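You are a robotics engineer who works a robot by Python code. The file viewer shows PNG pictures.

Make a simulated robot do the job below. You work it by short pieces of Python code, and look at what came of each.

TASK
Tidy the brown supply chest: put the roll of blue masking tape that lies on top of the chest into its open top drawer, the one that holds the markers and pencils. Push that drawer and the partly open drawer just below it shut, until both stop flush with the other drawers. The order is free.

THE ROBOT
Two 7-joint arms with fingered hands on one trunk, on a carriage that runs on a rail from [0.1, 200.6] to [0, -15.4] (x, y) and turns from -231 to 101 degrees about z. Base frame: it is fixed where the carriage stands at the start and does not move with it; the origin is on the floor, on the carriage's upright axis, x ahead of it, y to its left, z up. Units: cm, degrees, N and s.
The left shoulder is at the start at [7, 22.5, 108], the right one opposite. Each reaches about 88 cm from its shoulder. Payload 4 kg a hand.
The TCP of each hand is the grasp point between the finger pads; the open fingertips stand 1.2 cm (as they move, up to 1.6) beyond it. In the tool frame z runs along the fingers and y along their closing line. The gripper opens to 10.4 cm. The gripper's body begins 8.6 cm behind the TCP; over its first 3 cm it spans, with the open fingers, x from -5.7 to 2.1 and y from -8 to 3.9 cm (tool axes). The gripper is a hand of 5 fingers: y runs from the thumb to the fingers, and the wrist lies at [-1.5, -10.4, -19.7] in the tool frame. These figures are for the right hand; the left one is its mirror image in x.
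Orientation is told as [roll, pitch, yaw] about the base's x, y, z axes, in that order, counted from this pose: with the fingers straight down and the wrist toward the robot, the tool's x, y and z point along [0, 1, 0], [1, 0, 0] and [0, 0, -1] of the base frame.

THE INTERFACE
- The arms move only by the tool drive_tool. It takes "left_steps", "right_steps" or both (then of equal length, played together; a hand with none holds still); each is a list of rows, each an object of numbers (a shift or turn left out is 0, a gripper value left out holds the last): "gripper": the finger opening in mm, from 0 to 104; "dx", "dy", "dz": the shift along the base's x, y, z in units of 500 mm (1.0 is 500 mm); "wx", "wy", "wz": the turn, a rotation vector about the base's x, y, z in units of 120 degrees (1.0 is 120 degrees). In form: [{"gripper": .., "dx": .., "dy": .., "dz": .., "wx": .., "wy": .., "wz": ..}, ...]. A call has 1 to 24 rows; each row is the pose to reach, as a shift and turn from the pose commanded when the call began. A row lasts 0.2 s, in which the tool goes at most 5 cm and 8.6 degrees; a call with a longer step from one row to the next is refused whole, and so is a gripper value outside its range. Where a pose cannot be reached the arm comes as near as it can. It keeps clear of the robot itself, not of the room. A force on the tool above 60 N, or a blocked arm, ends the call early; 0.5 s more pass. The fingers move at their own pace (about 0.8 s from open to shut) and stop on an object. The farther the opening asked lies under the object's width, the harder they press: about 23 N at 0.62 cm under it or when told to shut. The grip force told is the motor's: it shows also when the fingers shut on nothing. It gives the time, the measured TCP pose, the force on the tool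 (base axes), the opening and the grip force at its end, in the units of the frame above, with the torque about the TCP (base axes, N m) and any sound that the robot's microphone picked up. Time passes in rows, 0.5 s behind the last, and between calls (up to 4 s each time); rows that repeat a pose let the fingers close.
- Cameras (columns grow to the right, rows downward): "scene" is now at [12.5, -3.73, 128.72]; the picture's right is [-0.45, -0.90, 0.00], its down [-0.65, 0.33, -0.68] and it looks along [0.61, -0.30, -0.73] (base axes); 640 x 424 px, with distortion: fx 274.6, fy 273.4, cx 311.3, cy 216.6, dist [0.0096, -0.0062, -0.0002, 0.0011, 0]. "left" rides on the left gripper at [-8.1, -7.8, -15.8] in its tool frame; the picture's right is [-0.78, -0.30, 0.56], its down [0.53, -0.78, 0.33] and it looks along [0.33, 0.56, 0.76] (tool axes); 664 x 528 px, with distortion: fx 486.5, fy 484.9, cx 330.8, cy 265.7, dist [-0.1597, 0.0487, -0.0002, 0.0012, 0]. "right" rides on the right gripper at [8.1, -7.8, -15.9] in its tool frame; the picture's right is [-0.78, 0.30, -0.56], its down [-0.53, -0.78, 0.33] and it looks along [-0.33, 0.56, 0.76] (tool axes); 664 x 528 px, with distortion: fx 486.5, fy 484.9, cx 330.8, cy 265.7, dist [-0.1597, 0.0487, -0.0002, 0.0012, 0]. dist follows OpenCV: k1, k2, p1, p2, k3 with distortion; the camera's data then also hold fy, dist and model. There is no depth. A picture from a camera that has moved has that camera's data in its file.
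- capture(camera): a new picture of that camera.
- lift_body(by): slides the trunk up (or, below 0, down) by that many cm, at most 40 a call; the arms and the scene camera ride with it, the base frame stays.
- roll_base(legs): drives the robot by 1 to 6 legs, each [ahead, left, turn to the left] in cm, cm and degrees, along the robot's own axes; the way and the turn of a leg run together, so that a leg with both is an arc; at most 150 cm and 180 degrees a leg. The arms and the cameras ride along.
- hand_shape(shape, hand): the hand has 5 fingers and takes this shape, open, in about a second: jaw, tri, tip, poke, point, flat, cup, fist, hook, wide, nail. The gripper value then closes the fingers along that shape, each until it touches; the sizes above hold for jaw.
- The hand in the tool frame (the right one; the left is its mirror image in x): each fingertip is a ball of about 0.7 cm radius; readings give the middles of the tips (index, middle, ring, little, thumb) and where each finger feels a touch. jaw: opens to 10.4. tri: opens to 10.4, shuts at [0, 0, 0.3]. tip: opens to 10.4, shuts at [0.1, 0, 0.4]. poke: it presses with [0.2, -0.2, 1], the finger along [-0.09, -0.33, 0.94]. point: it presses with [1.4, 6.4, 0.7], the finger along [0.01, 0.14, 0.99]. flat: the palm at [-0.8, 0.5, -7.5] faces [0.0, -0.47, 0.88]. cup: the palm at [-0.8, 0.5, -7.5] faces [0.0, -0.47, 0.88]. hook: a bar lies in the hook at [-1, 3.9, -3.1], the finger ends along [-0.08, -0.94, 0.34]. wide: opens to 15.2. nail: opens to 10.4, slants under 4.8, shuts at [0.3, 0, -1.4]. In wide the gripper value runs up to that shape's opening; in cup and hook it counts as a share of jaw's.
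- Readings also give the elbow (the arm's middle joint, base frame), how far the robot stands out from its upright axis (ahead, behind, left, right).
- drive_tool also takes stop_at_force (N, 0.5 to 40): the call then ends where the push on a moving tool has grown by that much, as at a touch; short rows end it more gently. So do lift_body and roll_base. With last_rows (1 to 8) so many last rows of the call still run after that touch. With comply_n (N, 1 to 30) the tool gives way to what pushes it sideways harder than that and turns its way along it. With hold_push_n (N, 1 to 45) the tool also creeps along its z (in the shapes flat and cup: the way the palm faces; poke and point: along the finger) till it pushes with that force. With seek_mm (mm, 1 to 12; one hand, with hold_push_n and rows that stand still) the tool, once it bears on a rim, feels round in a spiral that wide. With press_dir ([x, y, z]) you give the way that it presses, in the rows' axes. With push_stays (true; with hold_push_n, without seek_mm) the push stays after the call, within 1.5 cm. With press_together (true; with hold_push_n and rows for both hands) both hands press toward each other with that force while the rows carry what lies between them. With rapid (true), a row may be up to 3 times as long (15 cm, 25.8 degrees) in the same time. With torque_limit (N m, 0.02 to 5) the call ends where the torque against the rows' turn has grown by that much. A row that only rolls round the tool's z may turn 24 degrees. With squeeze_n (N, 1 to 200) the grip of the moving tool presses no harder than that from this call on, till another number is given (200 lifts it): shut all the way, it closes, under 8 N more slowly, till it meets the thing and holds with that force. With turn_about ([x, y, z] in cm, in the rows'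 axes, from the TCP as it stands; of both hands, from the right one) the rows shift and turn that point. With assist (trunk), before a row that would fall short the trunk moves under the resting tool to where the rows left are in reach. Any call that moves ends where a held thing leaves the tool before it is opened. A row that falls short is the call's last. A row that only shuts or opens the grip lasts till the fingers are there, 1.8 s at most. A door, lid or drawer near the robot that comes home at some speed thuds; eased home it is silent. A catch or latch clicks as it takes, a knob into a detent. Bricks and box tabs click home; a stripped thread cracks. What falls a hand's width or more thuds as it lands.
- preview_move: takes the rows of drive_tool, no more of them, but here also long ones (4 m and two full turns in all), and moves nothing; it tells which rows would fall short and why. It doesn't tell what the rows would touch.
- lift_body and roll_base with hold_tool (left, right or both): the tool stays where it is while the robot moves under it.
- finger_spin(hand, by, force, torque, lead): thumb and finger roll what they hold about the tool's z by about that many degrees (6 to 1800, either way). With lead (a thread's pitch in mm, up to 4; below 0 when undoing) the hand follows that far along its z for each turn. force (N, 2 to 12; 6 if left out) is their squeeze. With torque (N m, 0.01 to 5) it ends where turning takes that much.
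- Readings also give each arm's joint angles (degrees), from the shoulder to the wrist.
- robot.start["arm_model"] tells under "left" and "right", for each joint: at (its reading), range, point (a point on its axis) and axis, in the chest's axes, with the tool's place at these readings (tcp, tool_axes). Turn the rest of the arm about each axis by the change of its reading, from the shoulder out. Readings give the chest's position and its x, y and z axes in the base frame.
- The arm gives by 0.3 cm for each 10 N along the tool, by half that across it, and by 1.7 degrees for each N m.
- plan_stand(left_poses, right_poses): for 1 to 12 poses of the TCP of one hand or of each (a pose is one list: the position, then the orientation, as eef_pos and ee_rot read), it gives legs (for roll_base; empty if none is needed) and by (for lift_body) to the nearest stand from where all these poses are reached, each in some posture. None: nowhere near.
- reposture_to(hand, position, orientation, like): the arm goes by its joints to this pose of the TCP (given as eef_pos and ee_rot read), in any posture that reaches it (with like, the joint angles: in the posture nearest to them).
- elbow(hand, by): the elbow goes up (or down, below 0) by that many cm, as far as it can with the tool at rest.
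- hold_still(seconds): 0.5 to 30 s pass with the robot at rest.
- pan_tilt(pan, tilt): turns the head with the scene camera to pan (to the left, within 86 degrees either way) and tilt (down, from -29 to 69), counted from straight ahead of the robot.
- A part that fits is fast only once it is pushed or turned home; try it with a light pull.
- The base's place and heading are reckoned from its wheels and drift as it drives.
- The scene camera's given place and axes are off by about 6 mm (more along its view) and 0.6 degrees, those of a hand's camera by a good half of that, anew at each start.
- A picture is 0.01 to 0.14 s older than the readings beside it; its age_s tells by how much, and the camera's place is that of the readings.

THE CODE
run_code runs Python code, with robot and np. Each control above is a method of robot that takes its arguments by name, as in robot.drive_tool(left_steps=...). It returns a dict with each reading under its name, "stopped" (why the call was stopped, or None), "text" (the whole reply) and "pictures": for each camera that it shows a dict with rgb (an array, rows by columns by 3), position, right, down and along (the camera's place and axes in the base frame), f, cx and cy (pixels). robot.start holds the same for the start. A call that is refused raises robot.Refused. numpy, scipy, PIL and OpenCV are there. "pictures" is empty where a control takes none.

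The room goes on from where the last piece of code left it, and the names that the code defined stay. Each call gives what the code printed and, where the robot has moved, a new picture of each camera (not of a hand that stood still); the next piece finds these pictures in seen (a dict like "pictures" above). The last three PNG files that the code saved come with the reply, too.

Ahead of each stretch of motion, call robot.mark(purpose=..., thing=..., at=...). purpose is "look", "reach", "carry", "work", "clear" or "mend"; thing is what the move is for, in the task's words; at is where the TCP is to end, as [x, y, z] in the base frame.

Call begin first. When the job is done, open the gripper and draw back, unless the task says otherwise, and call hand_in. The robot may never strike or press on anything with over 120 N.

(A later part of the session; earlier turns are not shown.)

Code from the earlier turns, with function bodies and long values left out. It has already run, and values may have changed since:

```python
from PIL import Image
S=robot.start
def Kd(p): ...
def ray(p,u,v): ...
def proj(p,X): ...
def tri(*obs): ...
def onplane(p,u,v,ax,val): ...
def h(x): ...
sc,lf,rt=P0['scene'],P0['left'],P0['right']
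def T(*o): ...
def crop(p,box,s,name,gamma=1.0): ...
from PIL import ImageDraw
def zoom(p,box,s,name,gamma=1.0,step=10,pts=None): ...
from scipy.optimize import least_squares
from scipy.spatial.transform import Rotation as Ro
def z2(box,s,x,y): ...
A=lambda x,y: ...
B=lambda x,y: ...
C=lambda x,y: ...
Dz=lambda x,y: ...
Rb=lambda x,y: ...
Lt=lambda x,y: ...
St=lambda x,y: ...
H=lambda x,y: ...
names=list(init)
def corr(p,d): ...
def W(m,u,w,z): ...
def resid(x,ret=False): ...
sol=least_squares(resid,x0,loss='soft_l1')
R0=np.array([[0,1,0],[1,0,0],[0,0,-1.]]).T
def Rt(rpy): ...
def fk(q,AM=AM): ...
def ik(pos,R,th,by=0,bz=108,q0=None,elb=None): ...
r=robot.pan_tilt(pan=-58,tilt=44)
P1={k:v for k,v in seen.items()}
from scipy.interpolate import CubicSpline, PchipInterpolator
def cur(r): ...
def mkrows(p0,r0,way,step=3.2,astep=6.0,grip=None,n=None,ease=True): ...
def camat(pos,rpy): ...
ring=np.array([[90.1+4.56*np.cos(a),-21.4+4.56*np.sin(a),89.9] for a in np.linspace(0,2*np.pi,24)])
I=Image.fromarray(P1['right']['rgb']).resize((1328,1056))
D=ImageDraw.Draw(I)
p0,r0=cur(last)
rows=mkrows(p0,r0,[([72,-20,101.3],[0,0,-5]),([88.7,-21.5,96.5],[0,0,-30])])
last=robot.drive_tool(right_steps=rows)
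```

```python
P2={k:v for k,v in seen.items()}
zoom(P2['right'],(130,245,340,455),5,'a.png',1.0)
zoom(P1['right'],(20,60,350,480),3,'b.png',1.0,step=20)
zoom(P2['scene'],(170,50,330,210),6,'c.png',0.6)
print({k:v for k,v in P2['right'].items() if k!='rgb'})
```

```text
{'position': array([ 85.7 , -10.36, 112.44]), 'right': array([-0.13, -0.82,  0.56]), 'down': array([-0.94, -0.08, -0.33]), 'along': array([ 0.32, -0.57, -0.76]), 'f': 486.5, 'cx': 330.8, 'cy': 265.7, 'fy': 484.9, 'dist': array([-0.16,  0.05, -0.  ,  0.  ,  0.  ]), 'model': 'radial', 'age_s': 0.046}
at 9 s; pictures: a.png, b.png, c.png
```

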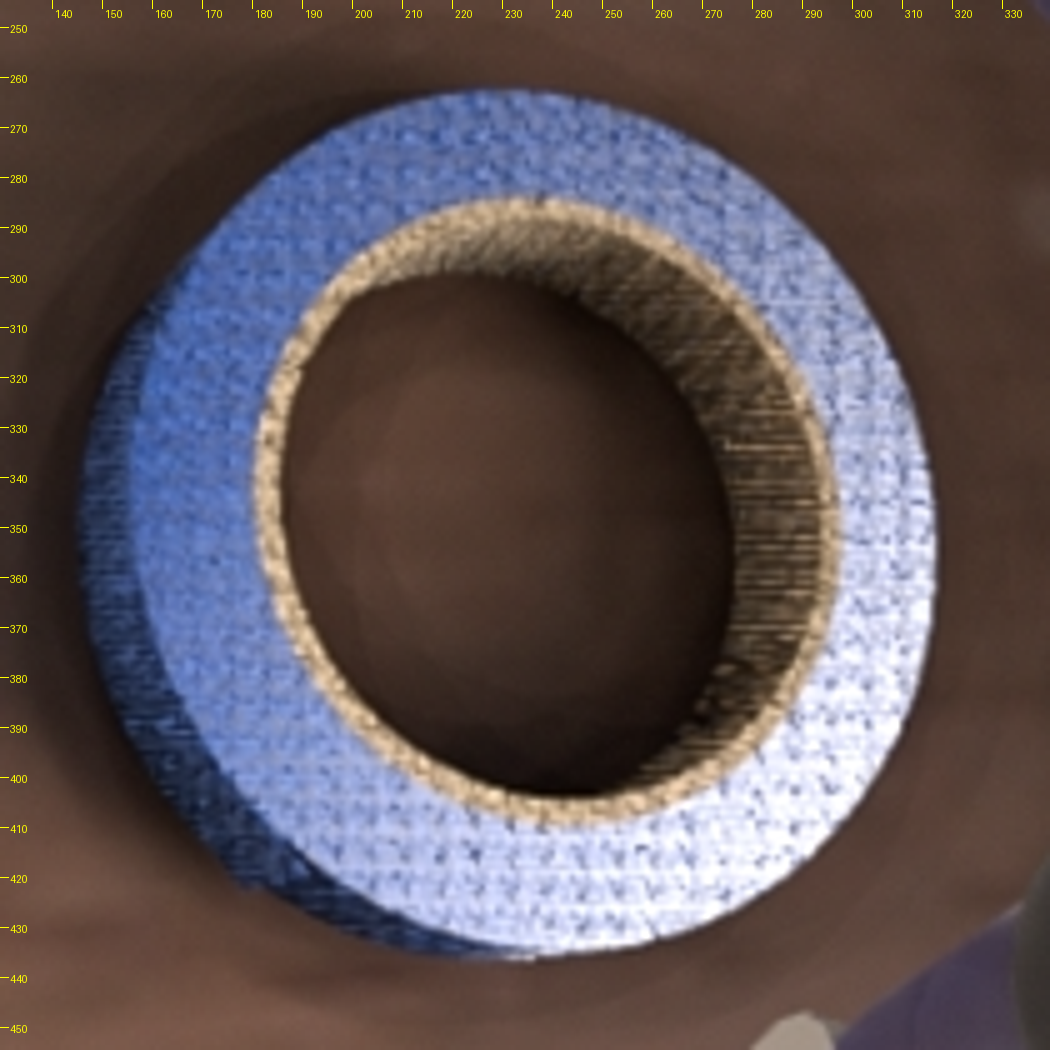

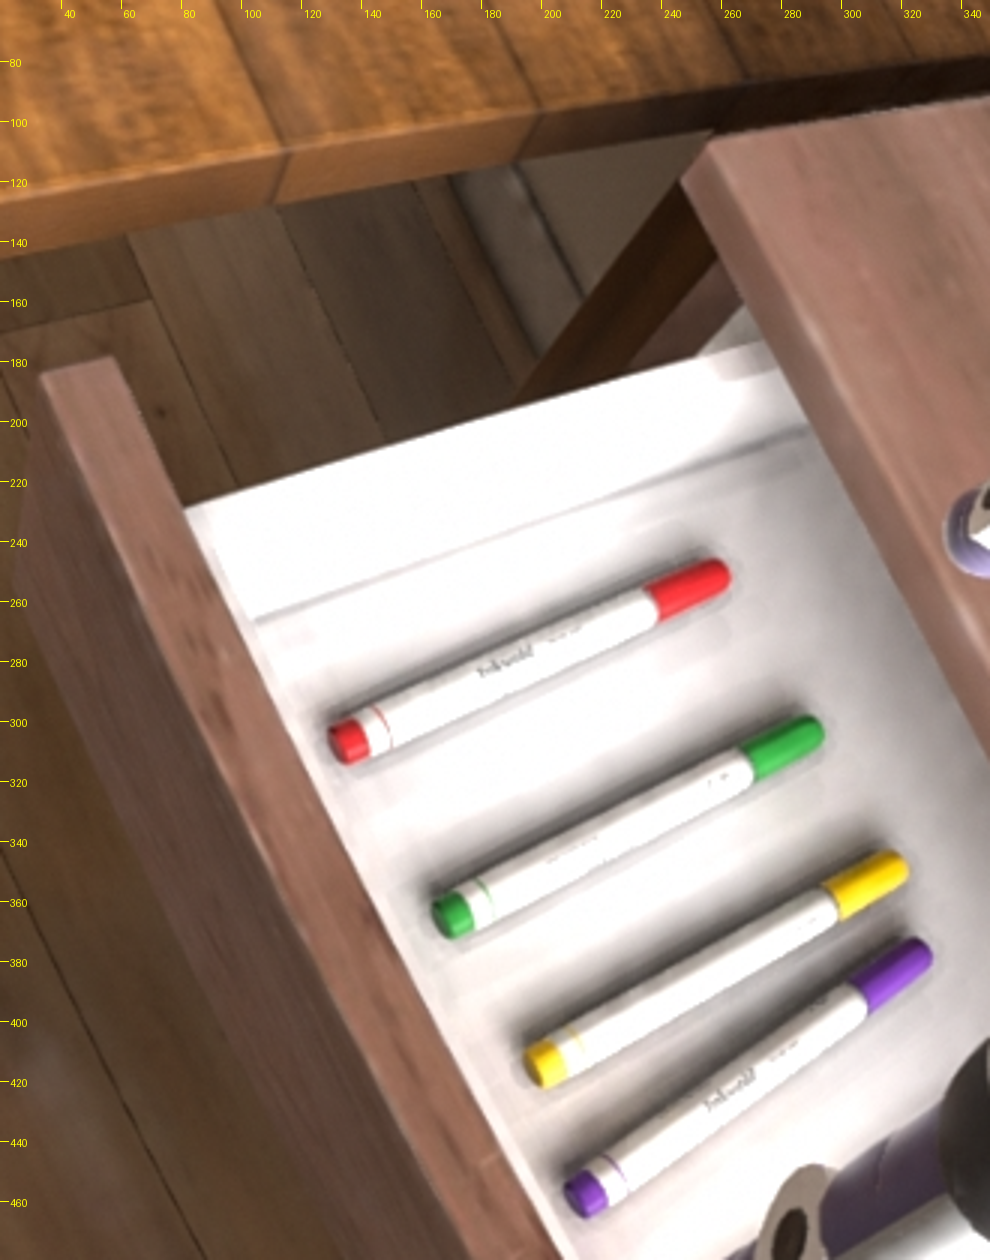

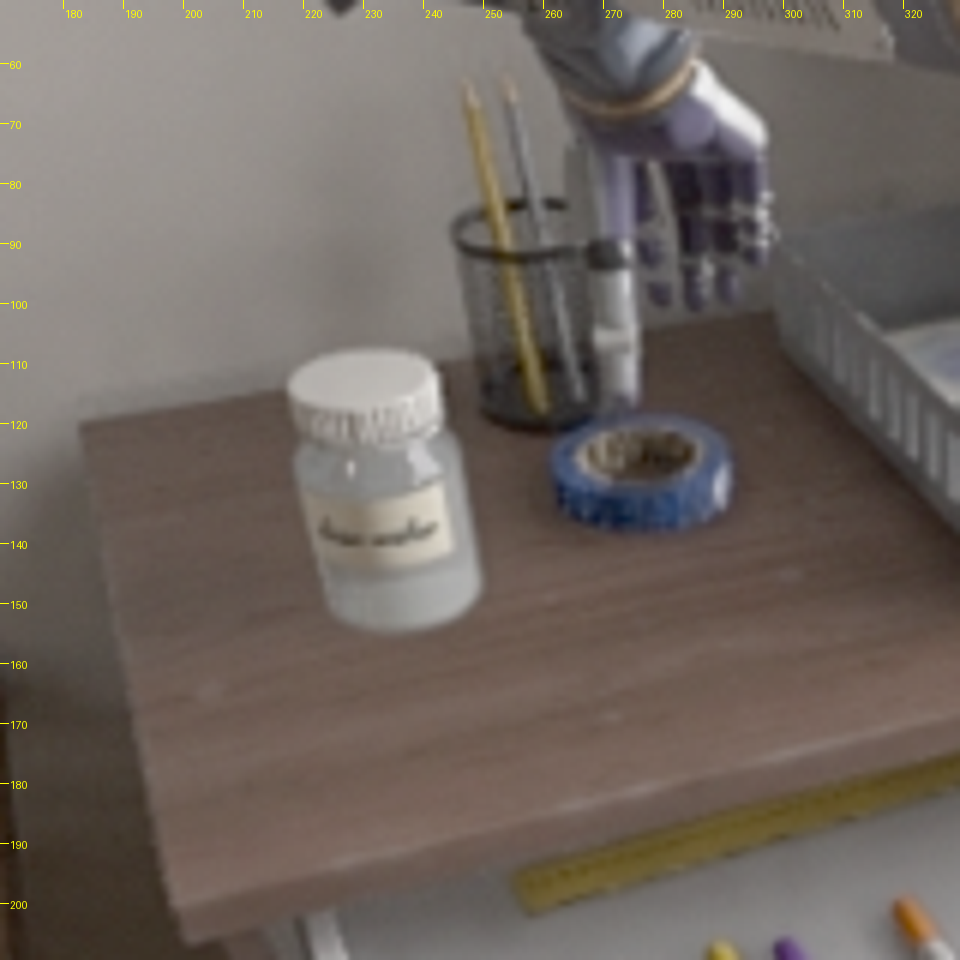

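```python
import inspect
Ta=lambda x,y:z2((130,245),5,x,y); Tb=lambda x,y:z2((20,60),3,x,y); Tc=lambda x,y:z2((170,50),6,x,y)
def camframe(p): return np.stack([p['right'],p['down'],p['along']],1)
def recorr(p,pref,d,e=None):
    # d: correction found in base frame for the view pref -> carry over to view p of the same camera
    Mx=camframe(p)@camframe(pref).T
    dd=np.r_[Mx@d[:3],Mx@d[3:]]
    if e is not None: dd=dd+e
    return corr(p,dd)
nb=len(sol.x)
views={'r1':(P1['right'],rt,2),'r2':(P2['right'],rt,2),'s2':(P2['scene'],sc,0)}
def resid2(x,ret=False):
    m,d,cc,r,lab=resid(x[:nb],True); r=list(r)
    e=x[nb:nb+18].reshape(3,6); ex=x[nb+18:]
    for i,(k,(p,pref,j)) in enumerate(views.items()): cc[k]=recorr(p,pref,d[j],e[i])
    r.extend((e/np.array([.1,.1,.07,.1,.1,.15])).ravel()); lab.extend(['view']*18)
    g=lambda k:m[k]; w=lambda *a:W(m,*a); F=lambda k,z:np.array([m[k+'x'],m[k+'y'],z])
    def pt(c,X,uv,sg=0.8,l=''):
        r.extend((proj(cc[c],X)[0]-np.array(uv))/sg); lab.extend([l+c]*2)
    def ln(c,X1,X2,uv,sg=0.8,l=''):
        o,rr=ray(cc[c],*uv); n=np.cross(X1-o,X2-o); n/=np.linalg.norm(n); r.append(n@rr*cc[c]['f']/sg); lab.append('ln'+l+c)
    def circ(c,cx,cy,z,rad,uvs,sg=0.06):
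        for uv in uvs:
            o,rr=ray(cc[c],*uv); t=(z-o[2])/rr[2]; X=o+t*rr
            r.append((np.hypot(X[0]-cx,X[1]-cy)-rad)/sg); lab.append('circ'+c)
    zt=g('zt');zm=g('zm')
    circ('r2',g('tx'),g('ty'),zt+g('th'),g('tr'),[Ta(*a) for a in [(510,88),(700,142),(850,285),(936,540),(895,745),(740,905),(560,958),(350,892),(200,740),(130,520),(300,155)]])
    circ('r2',g('tx'),g('ty'),zt+g('th'),g('tri'),[Ta(*a) for a in [(530,197),(700,255),(810,390),(842,530),(790,715),(570,828),(400,775),(280,630),(251,480),(330,280)]])
    circ('r2',g('tx'),g('ty'),zt,g('tr'),[Ta(*a) for a in [(77,530),(110,365),(120,730),(350,937)]])
    circ('r2',g('tx'),g('ty'),zt,g('tri')-0.24,[Ta(*a) for a in [(470,272),(600,315),(700,415),(735,560),(700,700)]],0.1)
    circ('r2',g('cupx'),g('cupy'),zt+g('cuph'),g('cupr'),[(336,85),(290,132),(215,103),(176,40),(310,22)],0.15)
    circ('r2',g('cupx'),g('cupy'),zt+0.3,g('cupr'),[(125,145),(150,196),(200,215),(240,203)],0.15)
    ln('r2',w(g('D'),0,zt),w(g('D'),10,zt),(0,18),1.5);ln('r2',w(g('D'),0,zt),w(g('D'),10,zt),(160,49),1.5)
    pt('r1',w(0,g('Wt'),zt),Tb(710,141),l='fl');pt('r1',w(0,g('Wt'),zt-g('tt')),Tb(680,180),l='flb');pt('r1',w(g('D'),g('Wt'),zt),H(987,150),l='bl')
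    pt('r1',w(g('u1'),g('Wd'),g('z1t')),Tb(40,373),l='d1');pt('r1',w(g('u1')+g('td'),g('Wd'),g('z1t')),Tb(113,355),l='d1')
    ln('r1',w(g('u1')+g('td'),g('Wd'),g('z1t')),w(g('u1')+g('td'),0,g('z1t')),Tb(563,1258))
    ln('r1',w(0,g('Wd'),zt-g('tt')),w(0,0,zt-g('tt')),H(968,1055))
    pt('r1',F('red',zm),Tb(649,603),1.5,l='red');pt('r1',F('green',zm),Tb(745,765),1.5,l='gr');pt('r1',F('yel',zm),Tb(830,902),1.5,l='ye');pt('r1',F('pur',zm),Tb(858,996),1.5,l='pu')
    pt('r1',F('blue',zm-.5),H(810,976),1.5,l='blue');pt('r1',F('spot1',zt),H(755,234),1.5,l='sp')
    pt('s2',w(g('D'),g('Wt'),zt),Tc(77,422),l='bl');pt('s2',w(0,g('Wt'),zt),Tc(170,910),l='fl');pt('s2',w(0,g('Wt'),zt-g('tt')),Tc(188,946),l='flb')
    pt('s2',F('spot1',zt),Tc(208,692),l='sp');pt('s2',F('spot2',zt),Tc(790,575),l='sp')
    Rq=Rt([-0.1,-0.1,-30]);tp=np.array([88.47,-21.61,96.49])
    pt('s2',tp+Rq@np.array([0.65,5.84,0.32]),Tc(659,294),1,l='tip');pt('s2',tp+Rq@np.array([-1.11,5.84,0.38]),Tc(695,297),1,l='tip');pt('s2',tp+Rq@np.array([-2.73,5.84,-.02]),Tc(729,290),1,l='tip')
    tp=np.array(S['right_eef_pos']);Rq=Rt(S['right_ee_rot'])
    for t,uv in [([0.65,5.84,0.32],H(698,474)),([-1.11,5.84,0.38],H(750,517)),([-2.73,5.84,-.02],H(813,544))]:
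        pt('r',tp+Rq@np.array(t),uv,2.5,l='tip')
    if ret: return m,d,cc,np.array(r),lab
    return np.array(r)
xx=np.r_[sol.x,np.zeros(18)]
sol2=least_squares(resid2,xx,loss='soft_l1')
M,dcam,CC,rr_,lab=resid2(sol2.x,True)
sd=np.sqrt(np.diag(np.linalg.inv(sol2.jac.T@sol2.jac)))
for k,s in zip(names,sd):
    if s<10: print(k,round(M[k],2),'+-',round(s,2),end='; ')
print();print(dcam.round(2));print(sol2.x[nb:].reshape(3,6)); print([(l,round(float(v),1)) for l,v in zip(lab,rr_) if abs(v)>1.8])
```

```text
X 65.43 +- 0.13; Y -29.32 +- 0.11; psi 0.15 +- 0.13; zt 87.84 +- 0.15; Wt 34.67 +- 0.11; D 44.56 +- 0.21; tt 1.9 +- 0.09; u1 -18.85 +- 0.11; Wd 33.38 +- 0.13; z1t 85.44 +- 0.21; z1b 72.04 +- 0.27; td 1.72 +- 0.07; hu 3.78 +- 0.08; hl 8.39 +- 0.06; hp 6.4 +- 0.07; zh1 78.65 +- 0.24; u2 -11.03 +- 0.37; zh2 64.29 +- 0.6; z2b 57.18 +- 0.65; u0 1.14 +- 0.24; zh3 32.89 +- 0.62; zh4 15.39 +- 0.63; z34 24.41 +- 0.6; z4b 7.47 +- 0.68; zm 75.91 +- 0.22; tx 90.15 +- 0.15; ty -21.07 +- 0.13; tr 4.54 +- 0.03; tri 3.33 +- 0.02; th 1.98 +- 0.06; cupx 102.42 +- 0.21; cupy -19.52 +- 0.16; cupr 4.25 +- 0.07; cuph 9.39 +- 0.09; redx 63.87 +- 0.21; redy -4.61 +- 0.16; greenx 64.3 +- 0.2; greeny -10.95 +- 0.13; yelx 64.68 +- 0.19; yely -16.36 +- 0.13; purx 63.95 +- 0.23; pury -19.53 +- 0.14; bluex 69.24 +- 0.24; bluey -34.66 +- 0.15; redpx 69.31 +- 0.27; redpy -40.34 +- 0.17; blkx 69.31 +- 0.27; blky -45.98 +- 0.19; spot1x 79.76 +- 0.21; spot1y 2.13 +- 0.15; spot2x 79.15 +- 0.18; spot2y -24.92 +- 0.15; 
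[[ 0.24  0.33 -0.59  0.27  0.21  0.14]
 [ 0.12  0.23 -0.23  0.16 -0.17  0.29]
 [-0.17  0.04  0.15 -0.05  0.   -0.26]]
[[-0.14  0.    0.    0.03  0.06  0.01]
 [ 0.02 -0.06  0.   -0.02  0.02  0.  ]
 [ 0.01 -0.01  0.01 -0.01 -0.02 -0.04]]
[('h1s', -1.9), ('circs', 1.9), ('circs', 2.7), ('circs', -1.8), ('circs', 3.1), ('circr2', 4.3), ('lnr2', -4.4), ('lnr2', 1.9), ('lnr1', -18.5)]
at 9 s; pictures: none, as the robot has not moved
```

```python
p0,r0=cur(last)
rows=mkrows(p0,r0,[([90.3,-20.82,93.0],[0,0,-30]),([90.3,-20.82,89.45],[0,0,-30])],step=1.3)
pv=robot.preview_move(right_steps=rows)['text'];print(pv)
if pv.startswith('every row'):
    last=robot.drive_tool(right_steps=rows,stop_at_force=5)
    print(last['stopped']);print('\n'.join(l for l in last['text'].split('\n') if not l.startswith('left')))
```

```text
every row is in reach
right fingertips at the last pose, as now bent (base frame): [[95.7, -23.2, 89.2], [95.0, -24.7, 89.1], [94.1, -26.1, 89.5], [93.2, -27.4, 91.4], [85.3, -17.8, 89.3]]
None
time_s: 12.8
right_eef_pos: [90.33, -20.77, 89.6]
right_ee_rot: [0.2, -0.2, -29.9]
right_ft_force: [1.0, 0.0, -0.6]
right_moment: [-0.01, -0.03, 0.02]
right_width: 10.37
right_grasp_force: 0.1
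right_shape: jaw
right_fingertips: [[0.65, 5.84, 0.32], [-1.11, 5.84, 0.38], [-2.73, 5.84, -0.02], [-4.33, 5.72, -1.95], [-0.04, -5.83, 0.22]]
right_joint angles: [-64.8, 125.8, 36.3, 48.0, 90.5, -54.9, 62.0]
right_elbow: [50.06, -25.22, 115.37]
right joints allow a turn about the tool's z of: [10.0, -50.0]
trunk travel left (down, up): [-57.5, 36.5]
robot x, y, heading: [-0.01, 0.13, 35.1]
stands out: [138.2, 31.8, 189.4, 76.9]
chest position: [-0.01, -0.05, 107.93]
chest axes: [[0.8186, 0.5744, -0.0001], [-0.5744, 0.8186, 0.0001], [0.0002, 0.0, 1.0]]
head pan, tilt: [-57.9, 43.9]
at 13 s; pictures: scene, right
```

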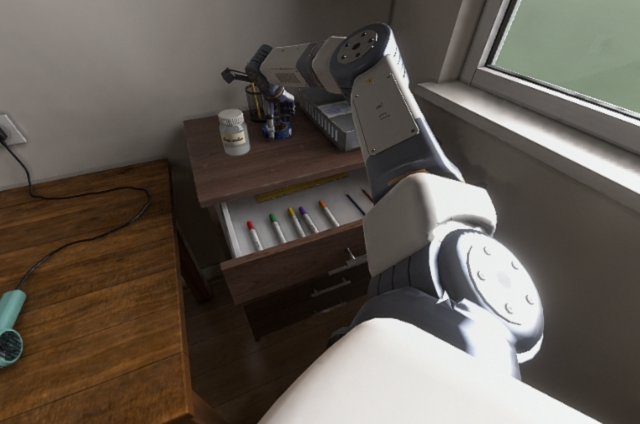

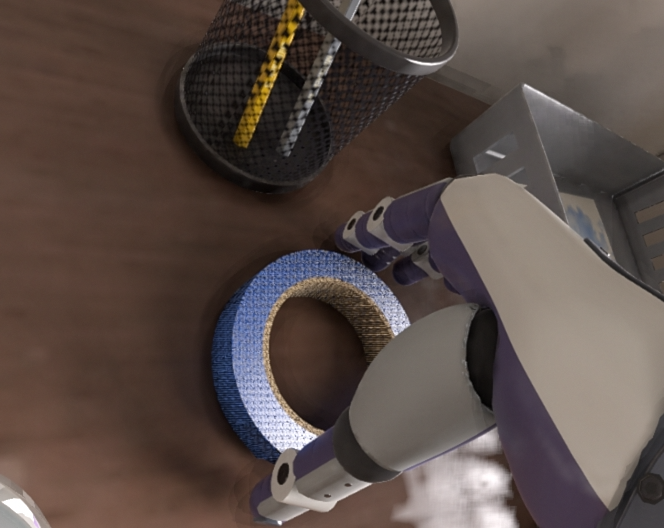

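```python
def rep(r): 
    print('stopped:',r['stopped']);print('\n'.join(l for l in r['text'].split('\n') if not l.startswith(('left','stands','chest a','head','robot x'))))
last=robot.drive_tool(right_steps=[dict(gripper=80,dz=-0.003)],squeeze_n=12)
rep(last)
```

```text
stopped: None
time_s: 13.4
right_eef_pos: [90.55, -20.58, 89.46]
right_ee_rot: [0.2, -0.1, -29.9]
right_ft_force: [0.7, 0.0, -0.2]
right_moment: [-0.01, -0.01, -0.03]
right_width: 8.52
right_grasp_force: 1.4
right_shape: jaw
right_fingertips: [[0.58, 4.94, 0.33], [-1.09, 5.06, 0.4], [-2.66, 4.96, 0.06], [-4.36, 4.87, -1.48], [-0.02, -5.06, 0.33]]
right_touch: [[0.61, 4.38, 0.26], -, -, -, [0.07, -4.32, -0.09]]
right_joint angles: [-65.4, 126.1, 36.5, 47.4, 90.8, -54.7, 61.8]
right_elbow: [49.89, -25.26, 115.62]
right joints allow a turn about the tool's z of: [10.0, -50.0]
trunk travel left (down, up): [-57.5, 36.5]
chest position: [-0.02, -0.04, 107.93]
at 13 s; pictures: scene, right
```

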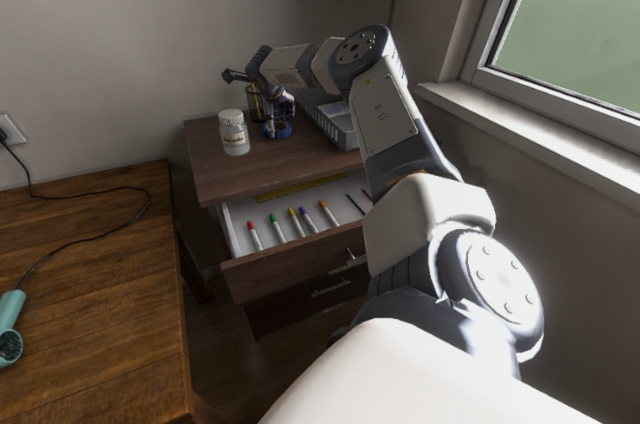

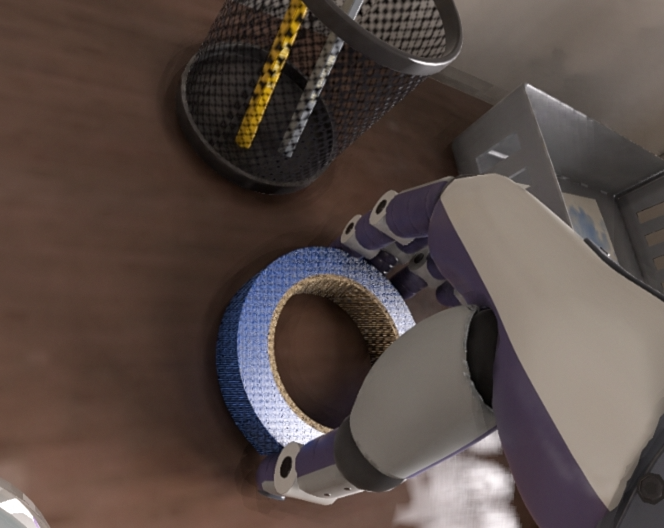

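```python
r=robot.capture(camera='right'); print(r['text'])
if 'right_eef_pos' not in r:
    r=robot.hold_still(seconds=0.5); rep(r)
last=r
```

```text
taken
stopped: None
time_s: 13.9
right_eef_pos: [90.55, -20.58, 89.43]
right_ee_rot: [0.2, -0.2, -29.9]
right_ft_force: [0.7, 0.3, -0.2]
right_mean force: [-0.05, 0.23, 0.07]
right_moment: [-0.03, 0.03, 0.02]
right_width: 8.29
right_grasp_force: 11.4
right_shape: jaw
right_fingertips: [[0.58, 4.94, 0.33], [-1.09, 5.06, 0.4], [-2.71, 4.53, -0.05], [-4.34, 4.48, -1.29], [-0.02, -4.68, 0.34]]
right_touch: [[0.61, 4.37, 0.21], [-1.11, 4.46, 0.38], -, -, [0.01, -4.21, 0.19]]
right_joint angles: [-65.4, 126.1, 36.5, 47.4, 90.8, -54.7, 61.8]
right_elbow: [50.38, -24.7, 115.37]
trunk travel left (down, up): [-57.5, 36.5]
chest position: [-0.02, -0.05, 107.93]
at 14 s; pictures: scene
```

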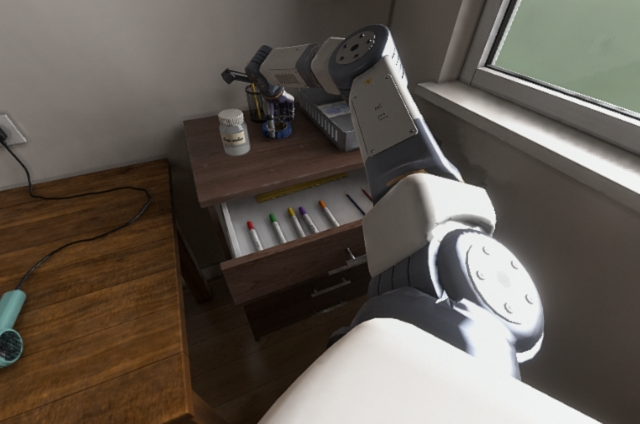

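```python
robot.mark(purpose="carry",thing="roll of blue masking tape into the open top drawer",at=[57.2,-51.9,76.9])
p0,r0=cur(last)
rows=mkrows(p0,r0,[([89.8,-20.7,93.5],[0,0,-30]),([76,-24,97.5],[0,0,-22]),([62,-39,97.5],[0,0,-7]),([56.9,-51.5,91.5],[0,0,3])],step=3.0)
pv=robot.preview_move(right_steps=rows)['text'];print(len(rows),pv)
if pv.startswith('every row'):
    last=robot.drive_tool(right_steps=rows); rep(last)
```

```text
21 every row is in reach
right fingertips at the last pose, as now bent (base frame): [[61.6, -50.8, 91.0], [61.9, -52.5, 91.0], [61.4, -54.2, 91.4], [61.5, -55.8, 92.7], [52.1, -51.9, 91.1]]
stopped: None
time_s: 18.7
right_eef_pos: [56.72, -51.63, 91.48]
right_ee_rot: [-0.2, 0.1, 3.0]
right_ft_force: [0.3, 0.3, -0.4]
right_moment: [0.01, -0.01, 0.01]
right_width: 8.22
right_grasp_force: 9.0
right_shape: jaw
right_fingertips: [[0.58, 4.81, 0.42], [-1.09, 5.02, 0.44], [-2.78, 4.44, 0.02], [-4.34, 4.48, -1.29], [-0.01, -4.85, 0.27]]
right_touch: [[0.63, 4.42, 0.36], [-1.09, 4.35, 0.38], [-2.55, 3.92, 0.0], -, [0.02, -4.29, 0.19]]
right_joint angles: [-30.4, 48.6, 92.5, 93.4, 58.2, -100.5, -19.7]
right_elbow: [25.13, -42.44, 89.55]
right joints allow a turn about the tool's z of: [90.0, -80.0]
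trunk travel left (down, up): [-57.5, 36.5]
chest position: [-0.02, -0.05, 107.9]
at 19 s; pictures: scene, right
```

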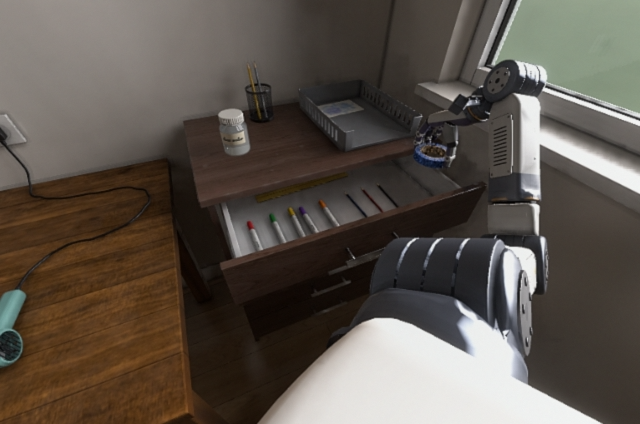

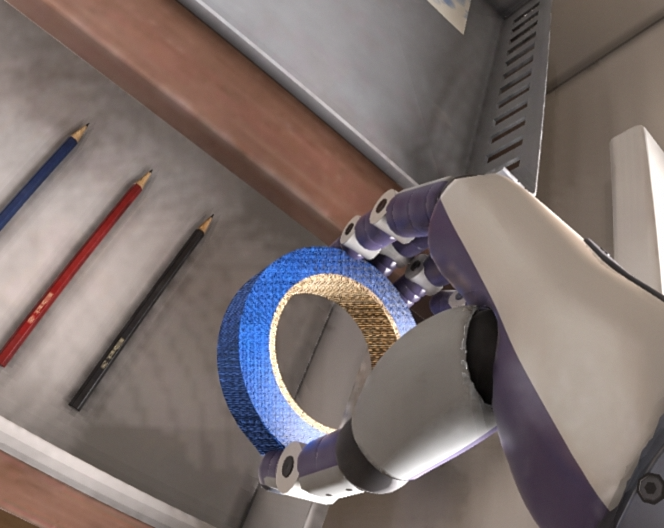

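```python
P3={k:v for k,v in seen.items()}
r3=recorr(P3['right'],rt,dcam[2]); s3=recorr(P3['scene'],sc,dcam[0])
print('tips',tri((r3,213,214),(CC['r'],*H(666,335))),tri((r3,152,170),(CC['r'],*H(596,282))),tri((r3,89,123),(CC['r'],*H(521,227))))
zf=M['zm']-0.7
print('black end',onplane(r3,74,407,2,zf+.35),'tip',onplane(r3,213,214,2,zf+.35))
print('right wall foot',onplane(r3,298,395,2,zf),onplane(r3,333,308,2,zf),onplane(r3,243,525,2,zf))
print('top edge upper',onplane(r3,100,0,2,M['zt']),'lower',onplane(r3,10,0,2,M['zt']-1.9),onplane(r3,300,220,2,M['zt']-1.9))
zoom(P3['right'],(0,200,420,528),3,'a.png',0.9,step=20)
zoom(P3['scene'],(350,80,520,250),6,'b.png',0.55)
# tape in the tool frame
tp,R_=cur(last);Rq=R_.as_matrix()@R0
zoom(P3['right'],(205,235,425,465),4,'c.png',1.0,step=20)
```

```text
tips (array([ 69.44, -45.99,  75.31]), [0.02, 0.02]) (array([ 69.35, -40.36,  75.38]), [0.0, 0.0]) (array([ 69.5 , -34.65,  75.18]), [0.02, 0.02])
black end [ 52.35 -45.33  75.56] tip [ 69.3  -45.96  75.56]
right wall foot [ 60.79 -58.64  75.21] [ 68.98 -58.53  75.21] [ 50.84 -58.62  75.21]
top edge upper [ 67.67 -33.95  87.84] lower [ 65.6  -30.36  85.94] [ 65.7  -49.49  85.94]
at 19 s; pictures: a.png, b.png, c.png
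```

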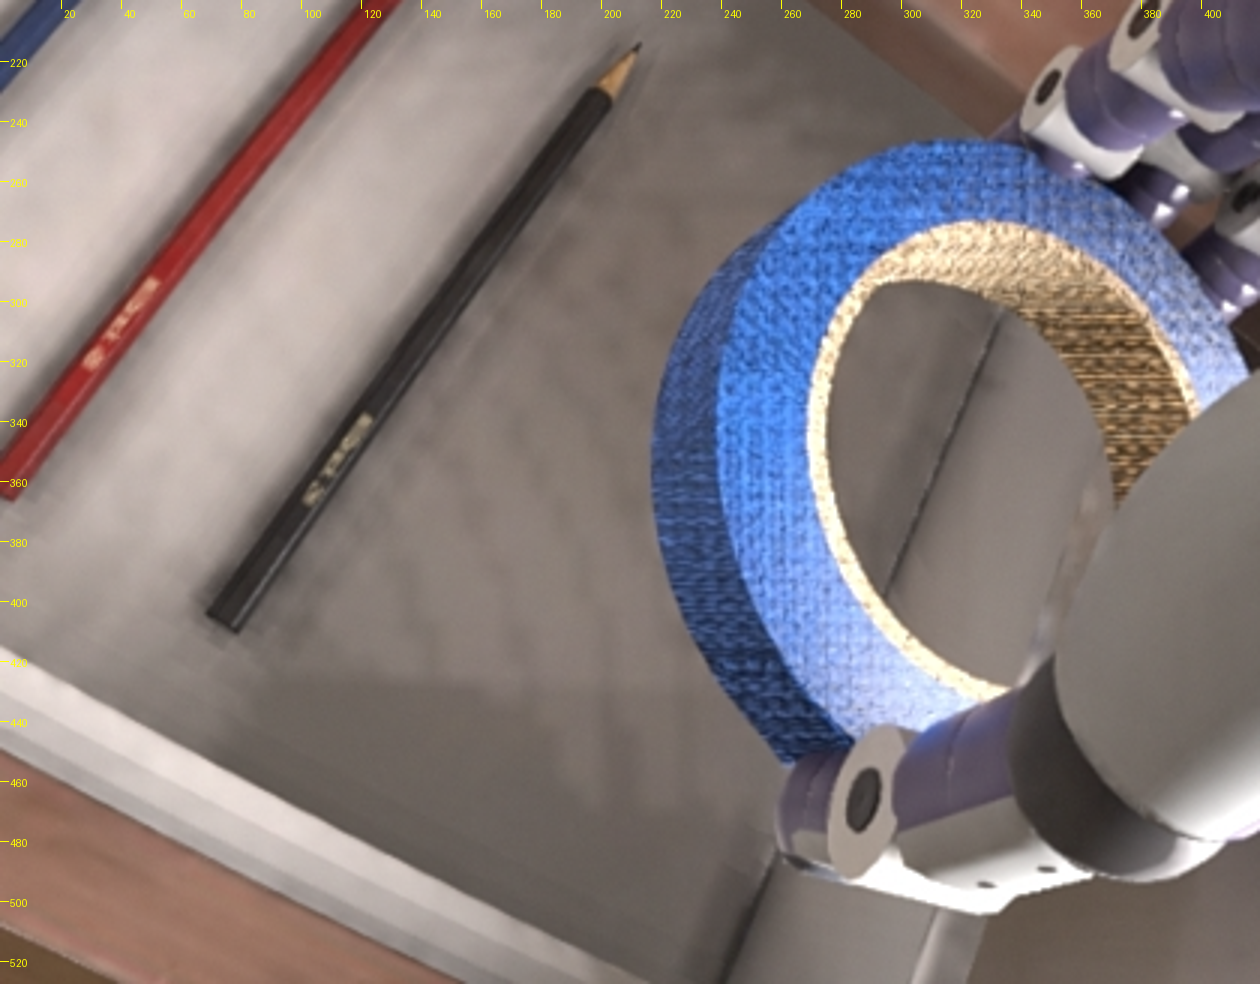

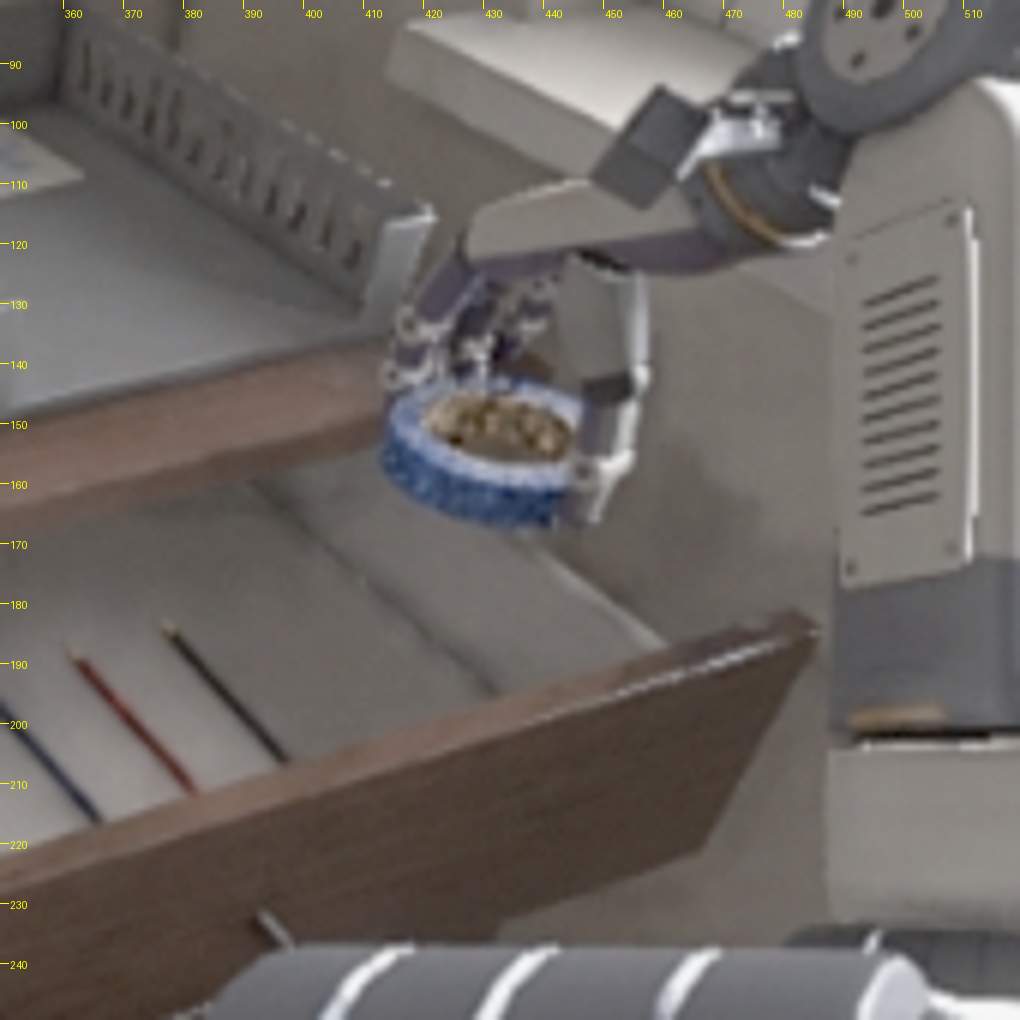

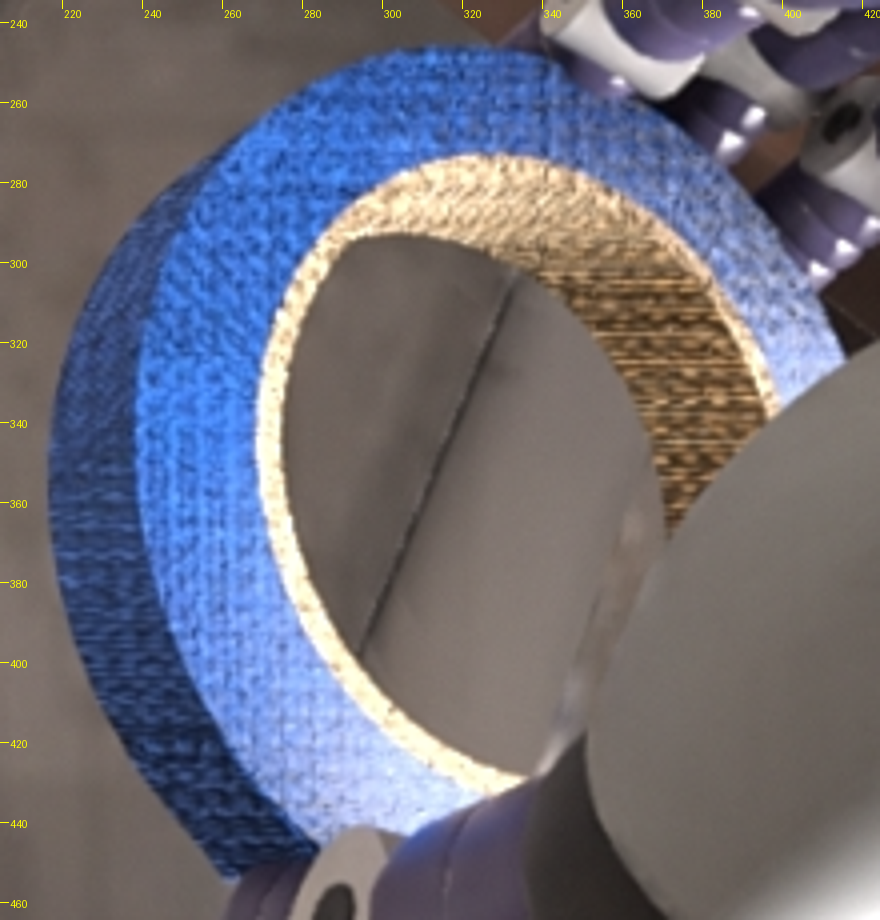

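```python
print('inner front wall',onplane(r3,0,416,2,82),onplane(r3,215,526,2,82))
p0,r0=cur(last)
rows=mkrows(p0,r0,[([57.15,-51.55,84.5],[0,0,3]),([58.0,-51.55,78.8],[0,0,3])],step=2.0)
pv=robot.preview_move(right_steps=rows)['text'];print(len(rows),pv)
if pv.startswith('every row'):
    last=robot.drive_tool(right_steps=rows); rep(last)
    if last['stopped'] is None and np.linalg.norm(last['right_ft_force'])<3:
        last=robot.drive_tool(right_steps=[dict(dz=-0.008*i) for i in range(1,9)],stop_at_force=2.5); rep(last)
```

```text
inner front wall [ 49.61 -42.46  82.  ] [ 49.69 -54.04  82.  ]
9 every row is in reach
right fingertips at the last pose, as now bent (base frame): [[62.8, -50.8, 78.3], [63.1, -52.5, 78.3], [62.6, -54.1, 78.7], [62.8, -55.7, 80.0], [53.3, -51.8, 78.5]]
stopped: None
time_s: 20.9
right_eef_pos: [58.01, -51.72, 78.58]
right_ee_rot: [0.2, 0.1, 2.9]
right_ft_force: [0.5, 0.1, -0.1]
right_moment: [0.02, -0.04, -0.01]
right_width: 8.22
right_grasp_force: 9.1
right_shape: jaw
right_fingertips: [[0.58, 4.81, 0.42], [-1.09, 5.02, 0.44], [-2.78, 4.44, 0.02], [-4.34, 4.48, -1.29], [-0.01, -4.85, 0.27]]
right_touch: [[0.64, 4.41, 0.46], [-1.14, 4.49, 0.37], [-2.51, 3.86, -0.01], -, [0.15, -4.33, 0.21]]
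right_joint angles: [-26.0, 37.9, 81.0, 89.3, 54.1, -85.4, -26.9]
right_elbow: [22.58, -39.27, 84.75]
right joints allow a turn about the tool's z of: [230.0, -110.0]
trunk travel left (down, up): [-57.5, 36.5]
chest position: [-0.03, -0.05, 107.9]
stopped: stopped in row 8 (right hand): the force on the tool changed by as much as was asked; the commanded pose now lies on the row's line, as far along as the tool got
time_s: 23.1
right_eef_pos: [58.2, -51.63, 76.23]
right_ee_rot: [0.2, 0.0, 2.9]
right_ft_force: [-0.7, 0.3, 0.0]
right_moment: [0.03, -0.07, -0.04]
right_width: 8.22
right_grasp_force: 8.8
right_shape: jaw
right_fingertips: [[0.58, 4.81, 0.42], [-1.0, 4.97, 0.39], [-2.78, 4.44, 0.02], [-4.34, 4.48, -1.29], [-0.01, -4.85, 0.27]]
right_touch: [[0.59, 4.34, 0.47], [-1.06, 4.36, 0.38], [-2.54, 3.88, -0.03], -, [-0.01, -4.29, 0.12]]
right_joint angles: [-25.2, 36.4, 79.4, 87.8, 53.5, -82.6, -28.6]
right_elbow: [22.21, -38.69, 83.94]
right joints allow a turn about the tool's z of: [220.0, -110.0]
trunk travel left (down, up): [-57.4, 36.6]
chest position: [-0.05, -0.04, 107.89]
stopped in row 8 (right hand): the force on the tool changed by as much as was asked; the commanded pose now lies on the row's line, as far along as the tool got
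at 23 s; pictures: scene, right
```

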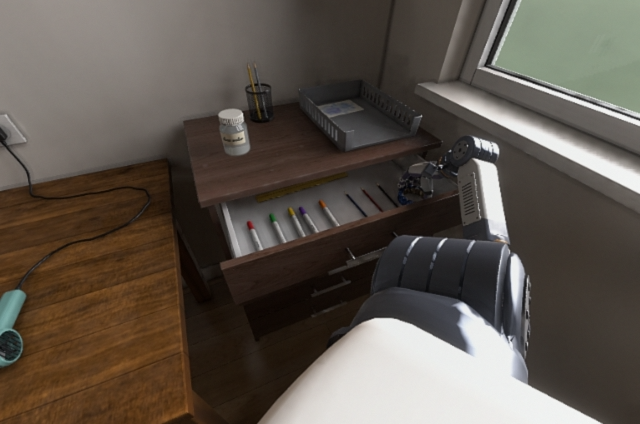

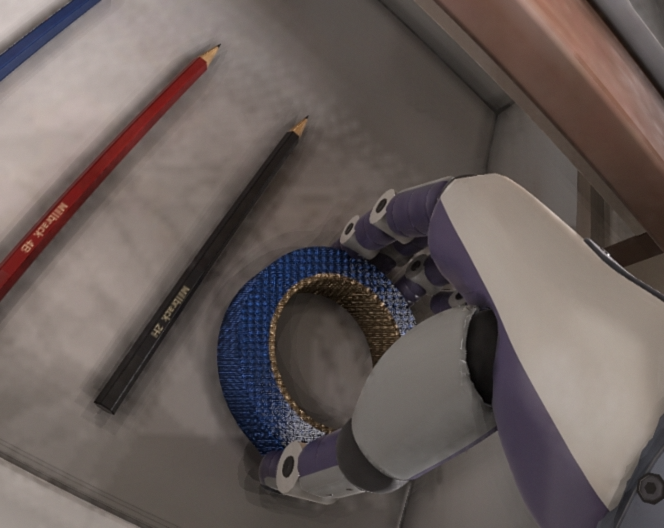

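```python
robot.mark(purpose="clear",thing="roll of blue masking tape",at=[55.0,-50.5,90.5])
p0,r0=cur(last)
rows=mkrows(p0,r0,[([58.1,-51.6,79.5],[0,0,3]),([57.2,-51.4,84],[0,0,3]),([55,-50.5,90.5],[0,-6,2])],step=2.0)
for rw in rows:
    z=p0[2]+rw['dz']*50
    rw['gripper']=98.0 if z<80.5 else float(np.interp(z,[80.5,90.5],[92,45]))
rows=[dict(gripper=98.0)]+rows
pv=robot.preview_move(right_steps=rows)['text'];print(len(rows),pv)
if pv.startswith('every row'):
    last=robot.drive_tool(right_steps=rows); rep(last)
```

```text
11 every row is in reach
right fingertips at the last pose, as now bent (base frame): [[59.6, -49.7, 90.7], [59.9, -51.3, 90.8], [59.3, -53.0, 91.1], [59.3, -54.6, 92.4], [50.1, -50.6, 89.9]]
stopped: None
time_s: 26.4
right_eef_pos: [54.89, -50.36, 90.78]
right_ee_rot: [-0.2, -5.8, 1.8]
right_ft_force: [-0.4, 1.0, -0.4]
right_moment: [-0.02, -0.02, -0.03]
right_width: 4.25
right_grasp_force: 0.1
right_shape: jaw
right_fingertips: [[0.63, 2.55, 0.29], [-1.08, 3.04, 0.3], [-2.74, 3.01, 0.04], [-4.34, 3.17, -1.12], [0.01, -2.7, 0.33]]
right_joint angles: [-28.4, 41.6, 94.4, 101.7, 58.9, -98.1, -19.3]
right_elbow: [22.81, -40.53, 86.94]
right joints allow a turn about the tool's z of: [100.0, -90.0]
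trunk travel left (down, up): [-57.4, 36.6]
chest position: [-0.03, -0.05, 107.9]
at 26 s; pictures: scene, right
```

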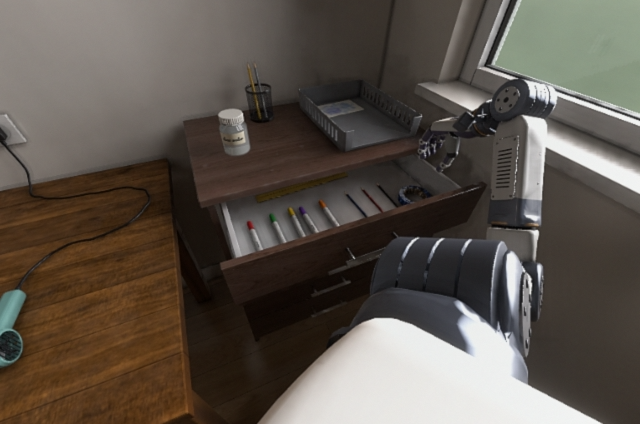

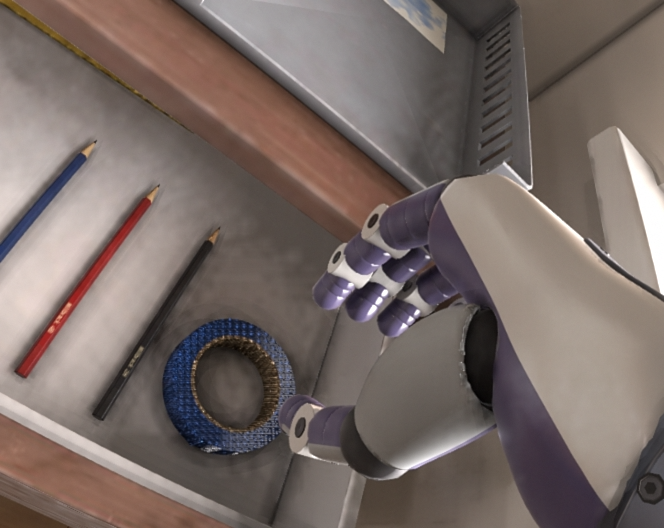

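```python
P4={k:v for k,v in seen.items()}
p0,r0=cur(last)
for pit,y in ((-50,-44),(-40,-44),(-40,-47)):
    way=[([46,y-2.5,90.5],[0,pit*.45,0]),([41.5,y-.5,85],[0,pit*.85,0]),([42.5,y,78.3],[0,pit,0])]
    rows=mkrows(p0,r0,way,step=2.6)
    print(pit,y,len(rows),robot.preview_move(right_steps=rows)['text'])
    rows2=rows+[mkrows(p0,r0,[(q,[0,pit,0])],n=1,ease=False)[0] for q in ([55,y,78.3],[66,y,78.3],[51,y,77],[50,y,65],[66,y,65])]
    print(len(rows2),robot.preview_move(right_steps=rows2)['text'])
    q=np.array(last['right_joint angles'])
    for pos in ([42.5,y,78.3],[65,y,78.3],[50,y,65],[65,y,65]):
        q,e,pts=ik(np.array(pos),Rt([0,pit,0]),35.1,q0=q);print('   ',pos,q.round(0),round(e,2),'elbow',pts[3].round(0),'wrist',pts[5].round(0))
```

```text
-50 -44 12 every row is in reach
right fingertips at the last pose, as now bent (base frame): [[44.4, -43.5, 79.9], [44.6, -45.2, 80.3], [44.4, -46.8, 80.5], [43.6, -48.4, 81.4], [41.0, -44.1, 75.9]]
17 every row is in reach
right fingertips at the last pose, as now bent (base frame): [[67.9, -43.5, 66.6], [68.1, -45.2, 67.0], [67.9, -46.8, 67.2], [67.1, -48.4, 68.1], [64.5, -44.1, 62.6]]
    [42.5, -44, 78.3] [  2.  -2. 122. 113.  86. -88. -70.] 0.0 elbow [ 19. -15.  74.] wrist [ 21. -45.  83.]
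    [65, -44, 78.3] [ 16.  12.  98.  97.  63. -70. -73.] 0.0 elbow [ 31. -17.  76.] wrist [ 43. -45.  83.]
    [50, -44, 65] [  7.   0. 116.  88.  81. -80. -94.] 0.0 elbow [ 22. -14.  74.] wrist [ 28. -45.  70.]
    [65, -44, 65] [ 16.  12. 105.  74.  72. -68. -98.] 0.0 elbow [ 31. -17.  76.] wrist [ 43. -45.  70.]
-40 -44 12 every row is in reach
right fingertips at the last pose, as now bent (base frame): [[44.7, -43.5, 79.5], [45.0, -45.2, 79.9], [44.8, -46.8, 80.1], [44.2, -48.4, 81.1], [40.6, -44.1, 76.2]]
17 every row is in reach
right fingertips at the last pose, as now bent (base frame): [[68.2, -43.5, 66.2], [68.5, -45.2, 66.6], [68.3, -46.8, 66.8], [67.7, -48.4, 67.8], [64.1, -44.1, 62.9]]
    [42.5, -44, 78.3] [ -5.  -3. 115. 117.  79. -85. -61.] 0.0 elbow [ 15. -17.  74.] wrist [ 22. -45.  87.]
    [65, -44, 78.3] [ 10.  14.  91. 100.  54. -69. -59.] 0.0 elbow [ 29. -19.  76.] wrist [ 44. -45.  87.]
    [50, -44, 65] [  2.  -1. 108.  95.  74. -74. -83.] 0.0 elbow [ 20. -15.  74.] wrist [ 29. -45.  73.]
    [65, -44, 65] [ 12.  11.  97.  80.  63. -62. -84.] 0.0 elbow [ 29. -18.  76.] wrist [ 44. -45.  73.]
-40 -47 11 every row is in reach
right fingertips at the last pose, as now bent (base frame): [[44.7, -46.5, 79.5], [45.0, -48.2, 79.9], [44.8, -49.8, 80.1], [44.2, -51.4, 81.1], [40.6, -47.1, 76.2]]
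16 every row is in reach
right fingertips at the last pose, as now bent (base frame): [[68.2, -46.5, 66.2], [68.5, -48.2, 66.6], [68.3, -49.8, 66.8], [67.7, -51.4, 67.8], [64.1, -47.1, 62.9]]
    [42.5, -47, 78.3] [ -7.   2. 116. 112.  79. -86. -62.] 0.0 elbow [ 16. -19.  74.] wrist [ 22. -48.  87.]
    [65, -47, 78.3] [  8.  18.  93.  95.  56. -69. -60.] 0.0 elbow [ 29. -22.  77.] wrist [ 44. -48.  87.]
    [50, -47, 65] [  0.   3. 109.  89.  75. -75. -84.] 0.0 elbow [ 20. -18.  74.] wrist [ 29. -48.  73.]
    [65, -47, 65] [ 10.  15.  98.  75.  64. -63. -85.] 0.0 elbow [ 29. -20.  76.] wrist [ 44. -48.  73.]
at 26 s; pictures: scene
```

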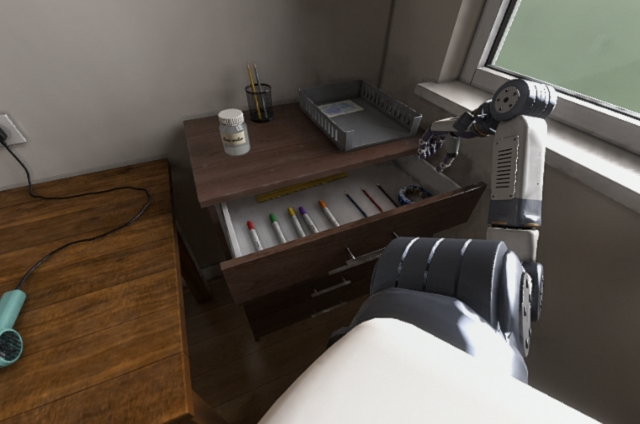

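```python
robot.mark(purpose="reach",thing="front of the open top drawer",at=[43.2,-44,78.3])
way=[([46,-46.5,90.5],[0,-22,0]),([41.8,-44.5,85],[0,-42,0]),([43.2,-44,78.3],[0,-50,0])]
rows=mkrows(p0,r0,way,step=2.6,grip=lambda t:max(0,36-80*t))
pv=robot.preview_move(right_steps=rows)['text'];print(len(rows),pv)
if pv.startswith('every row'):
    last=robot.drive_tool(right_steps=rows); rep(last)
```

```text
12 every row is in reach
right fingertips at the last pose, as now bent (base frame): [[45.1, -43.5, 79.9], [45.3, -45.2, 80.3], [45.1, -46.8, 80.5], [44.3, -48.4, 81.4], [41.7, -44.1, 75.9]]
stopped: None
time_s: 29.2
right_eef_pos: [43.2, -43.98, 78.24]
right_ee_rot: [0.3, -50.1, 0.0]
right_ft_force: [0.1, -0.4, -0.7]
right_moment: [-0.03, -0.06, 0.02]
right_width: 0.0
right_grasp_force: 11.8
right_shape: jaw
right_fingertips: [[0.64, 0.27, 0.42], [-1.21, 0.25, 0.31], [-2.69, 0.33, -0.03], [-4.29, 0.58, -1.19], [-0.16, -0.37, 0.19]]
right_joint angles: [2.8, -1.3, 121.5, 112.5, 84.5, -88.4, -69.8]
right_elbow: [19.74, -14.76, 73.73]
right joints allow a turn about the tool's z of: [320.0, -160.0]
trunk travel left (down, up): [-57.4, 36.6]
chest position: [0.0, -0.04, 107.9]
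at 29 s; pictures: scene, right
```

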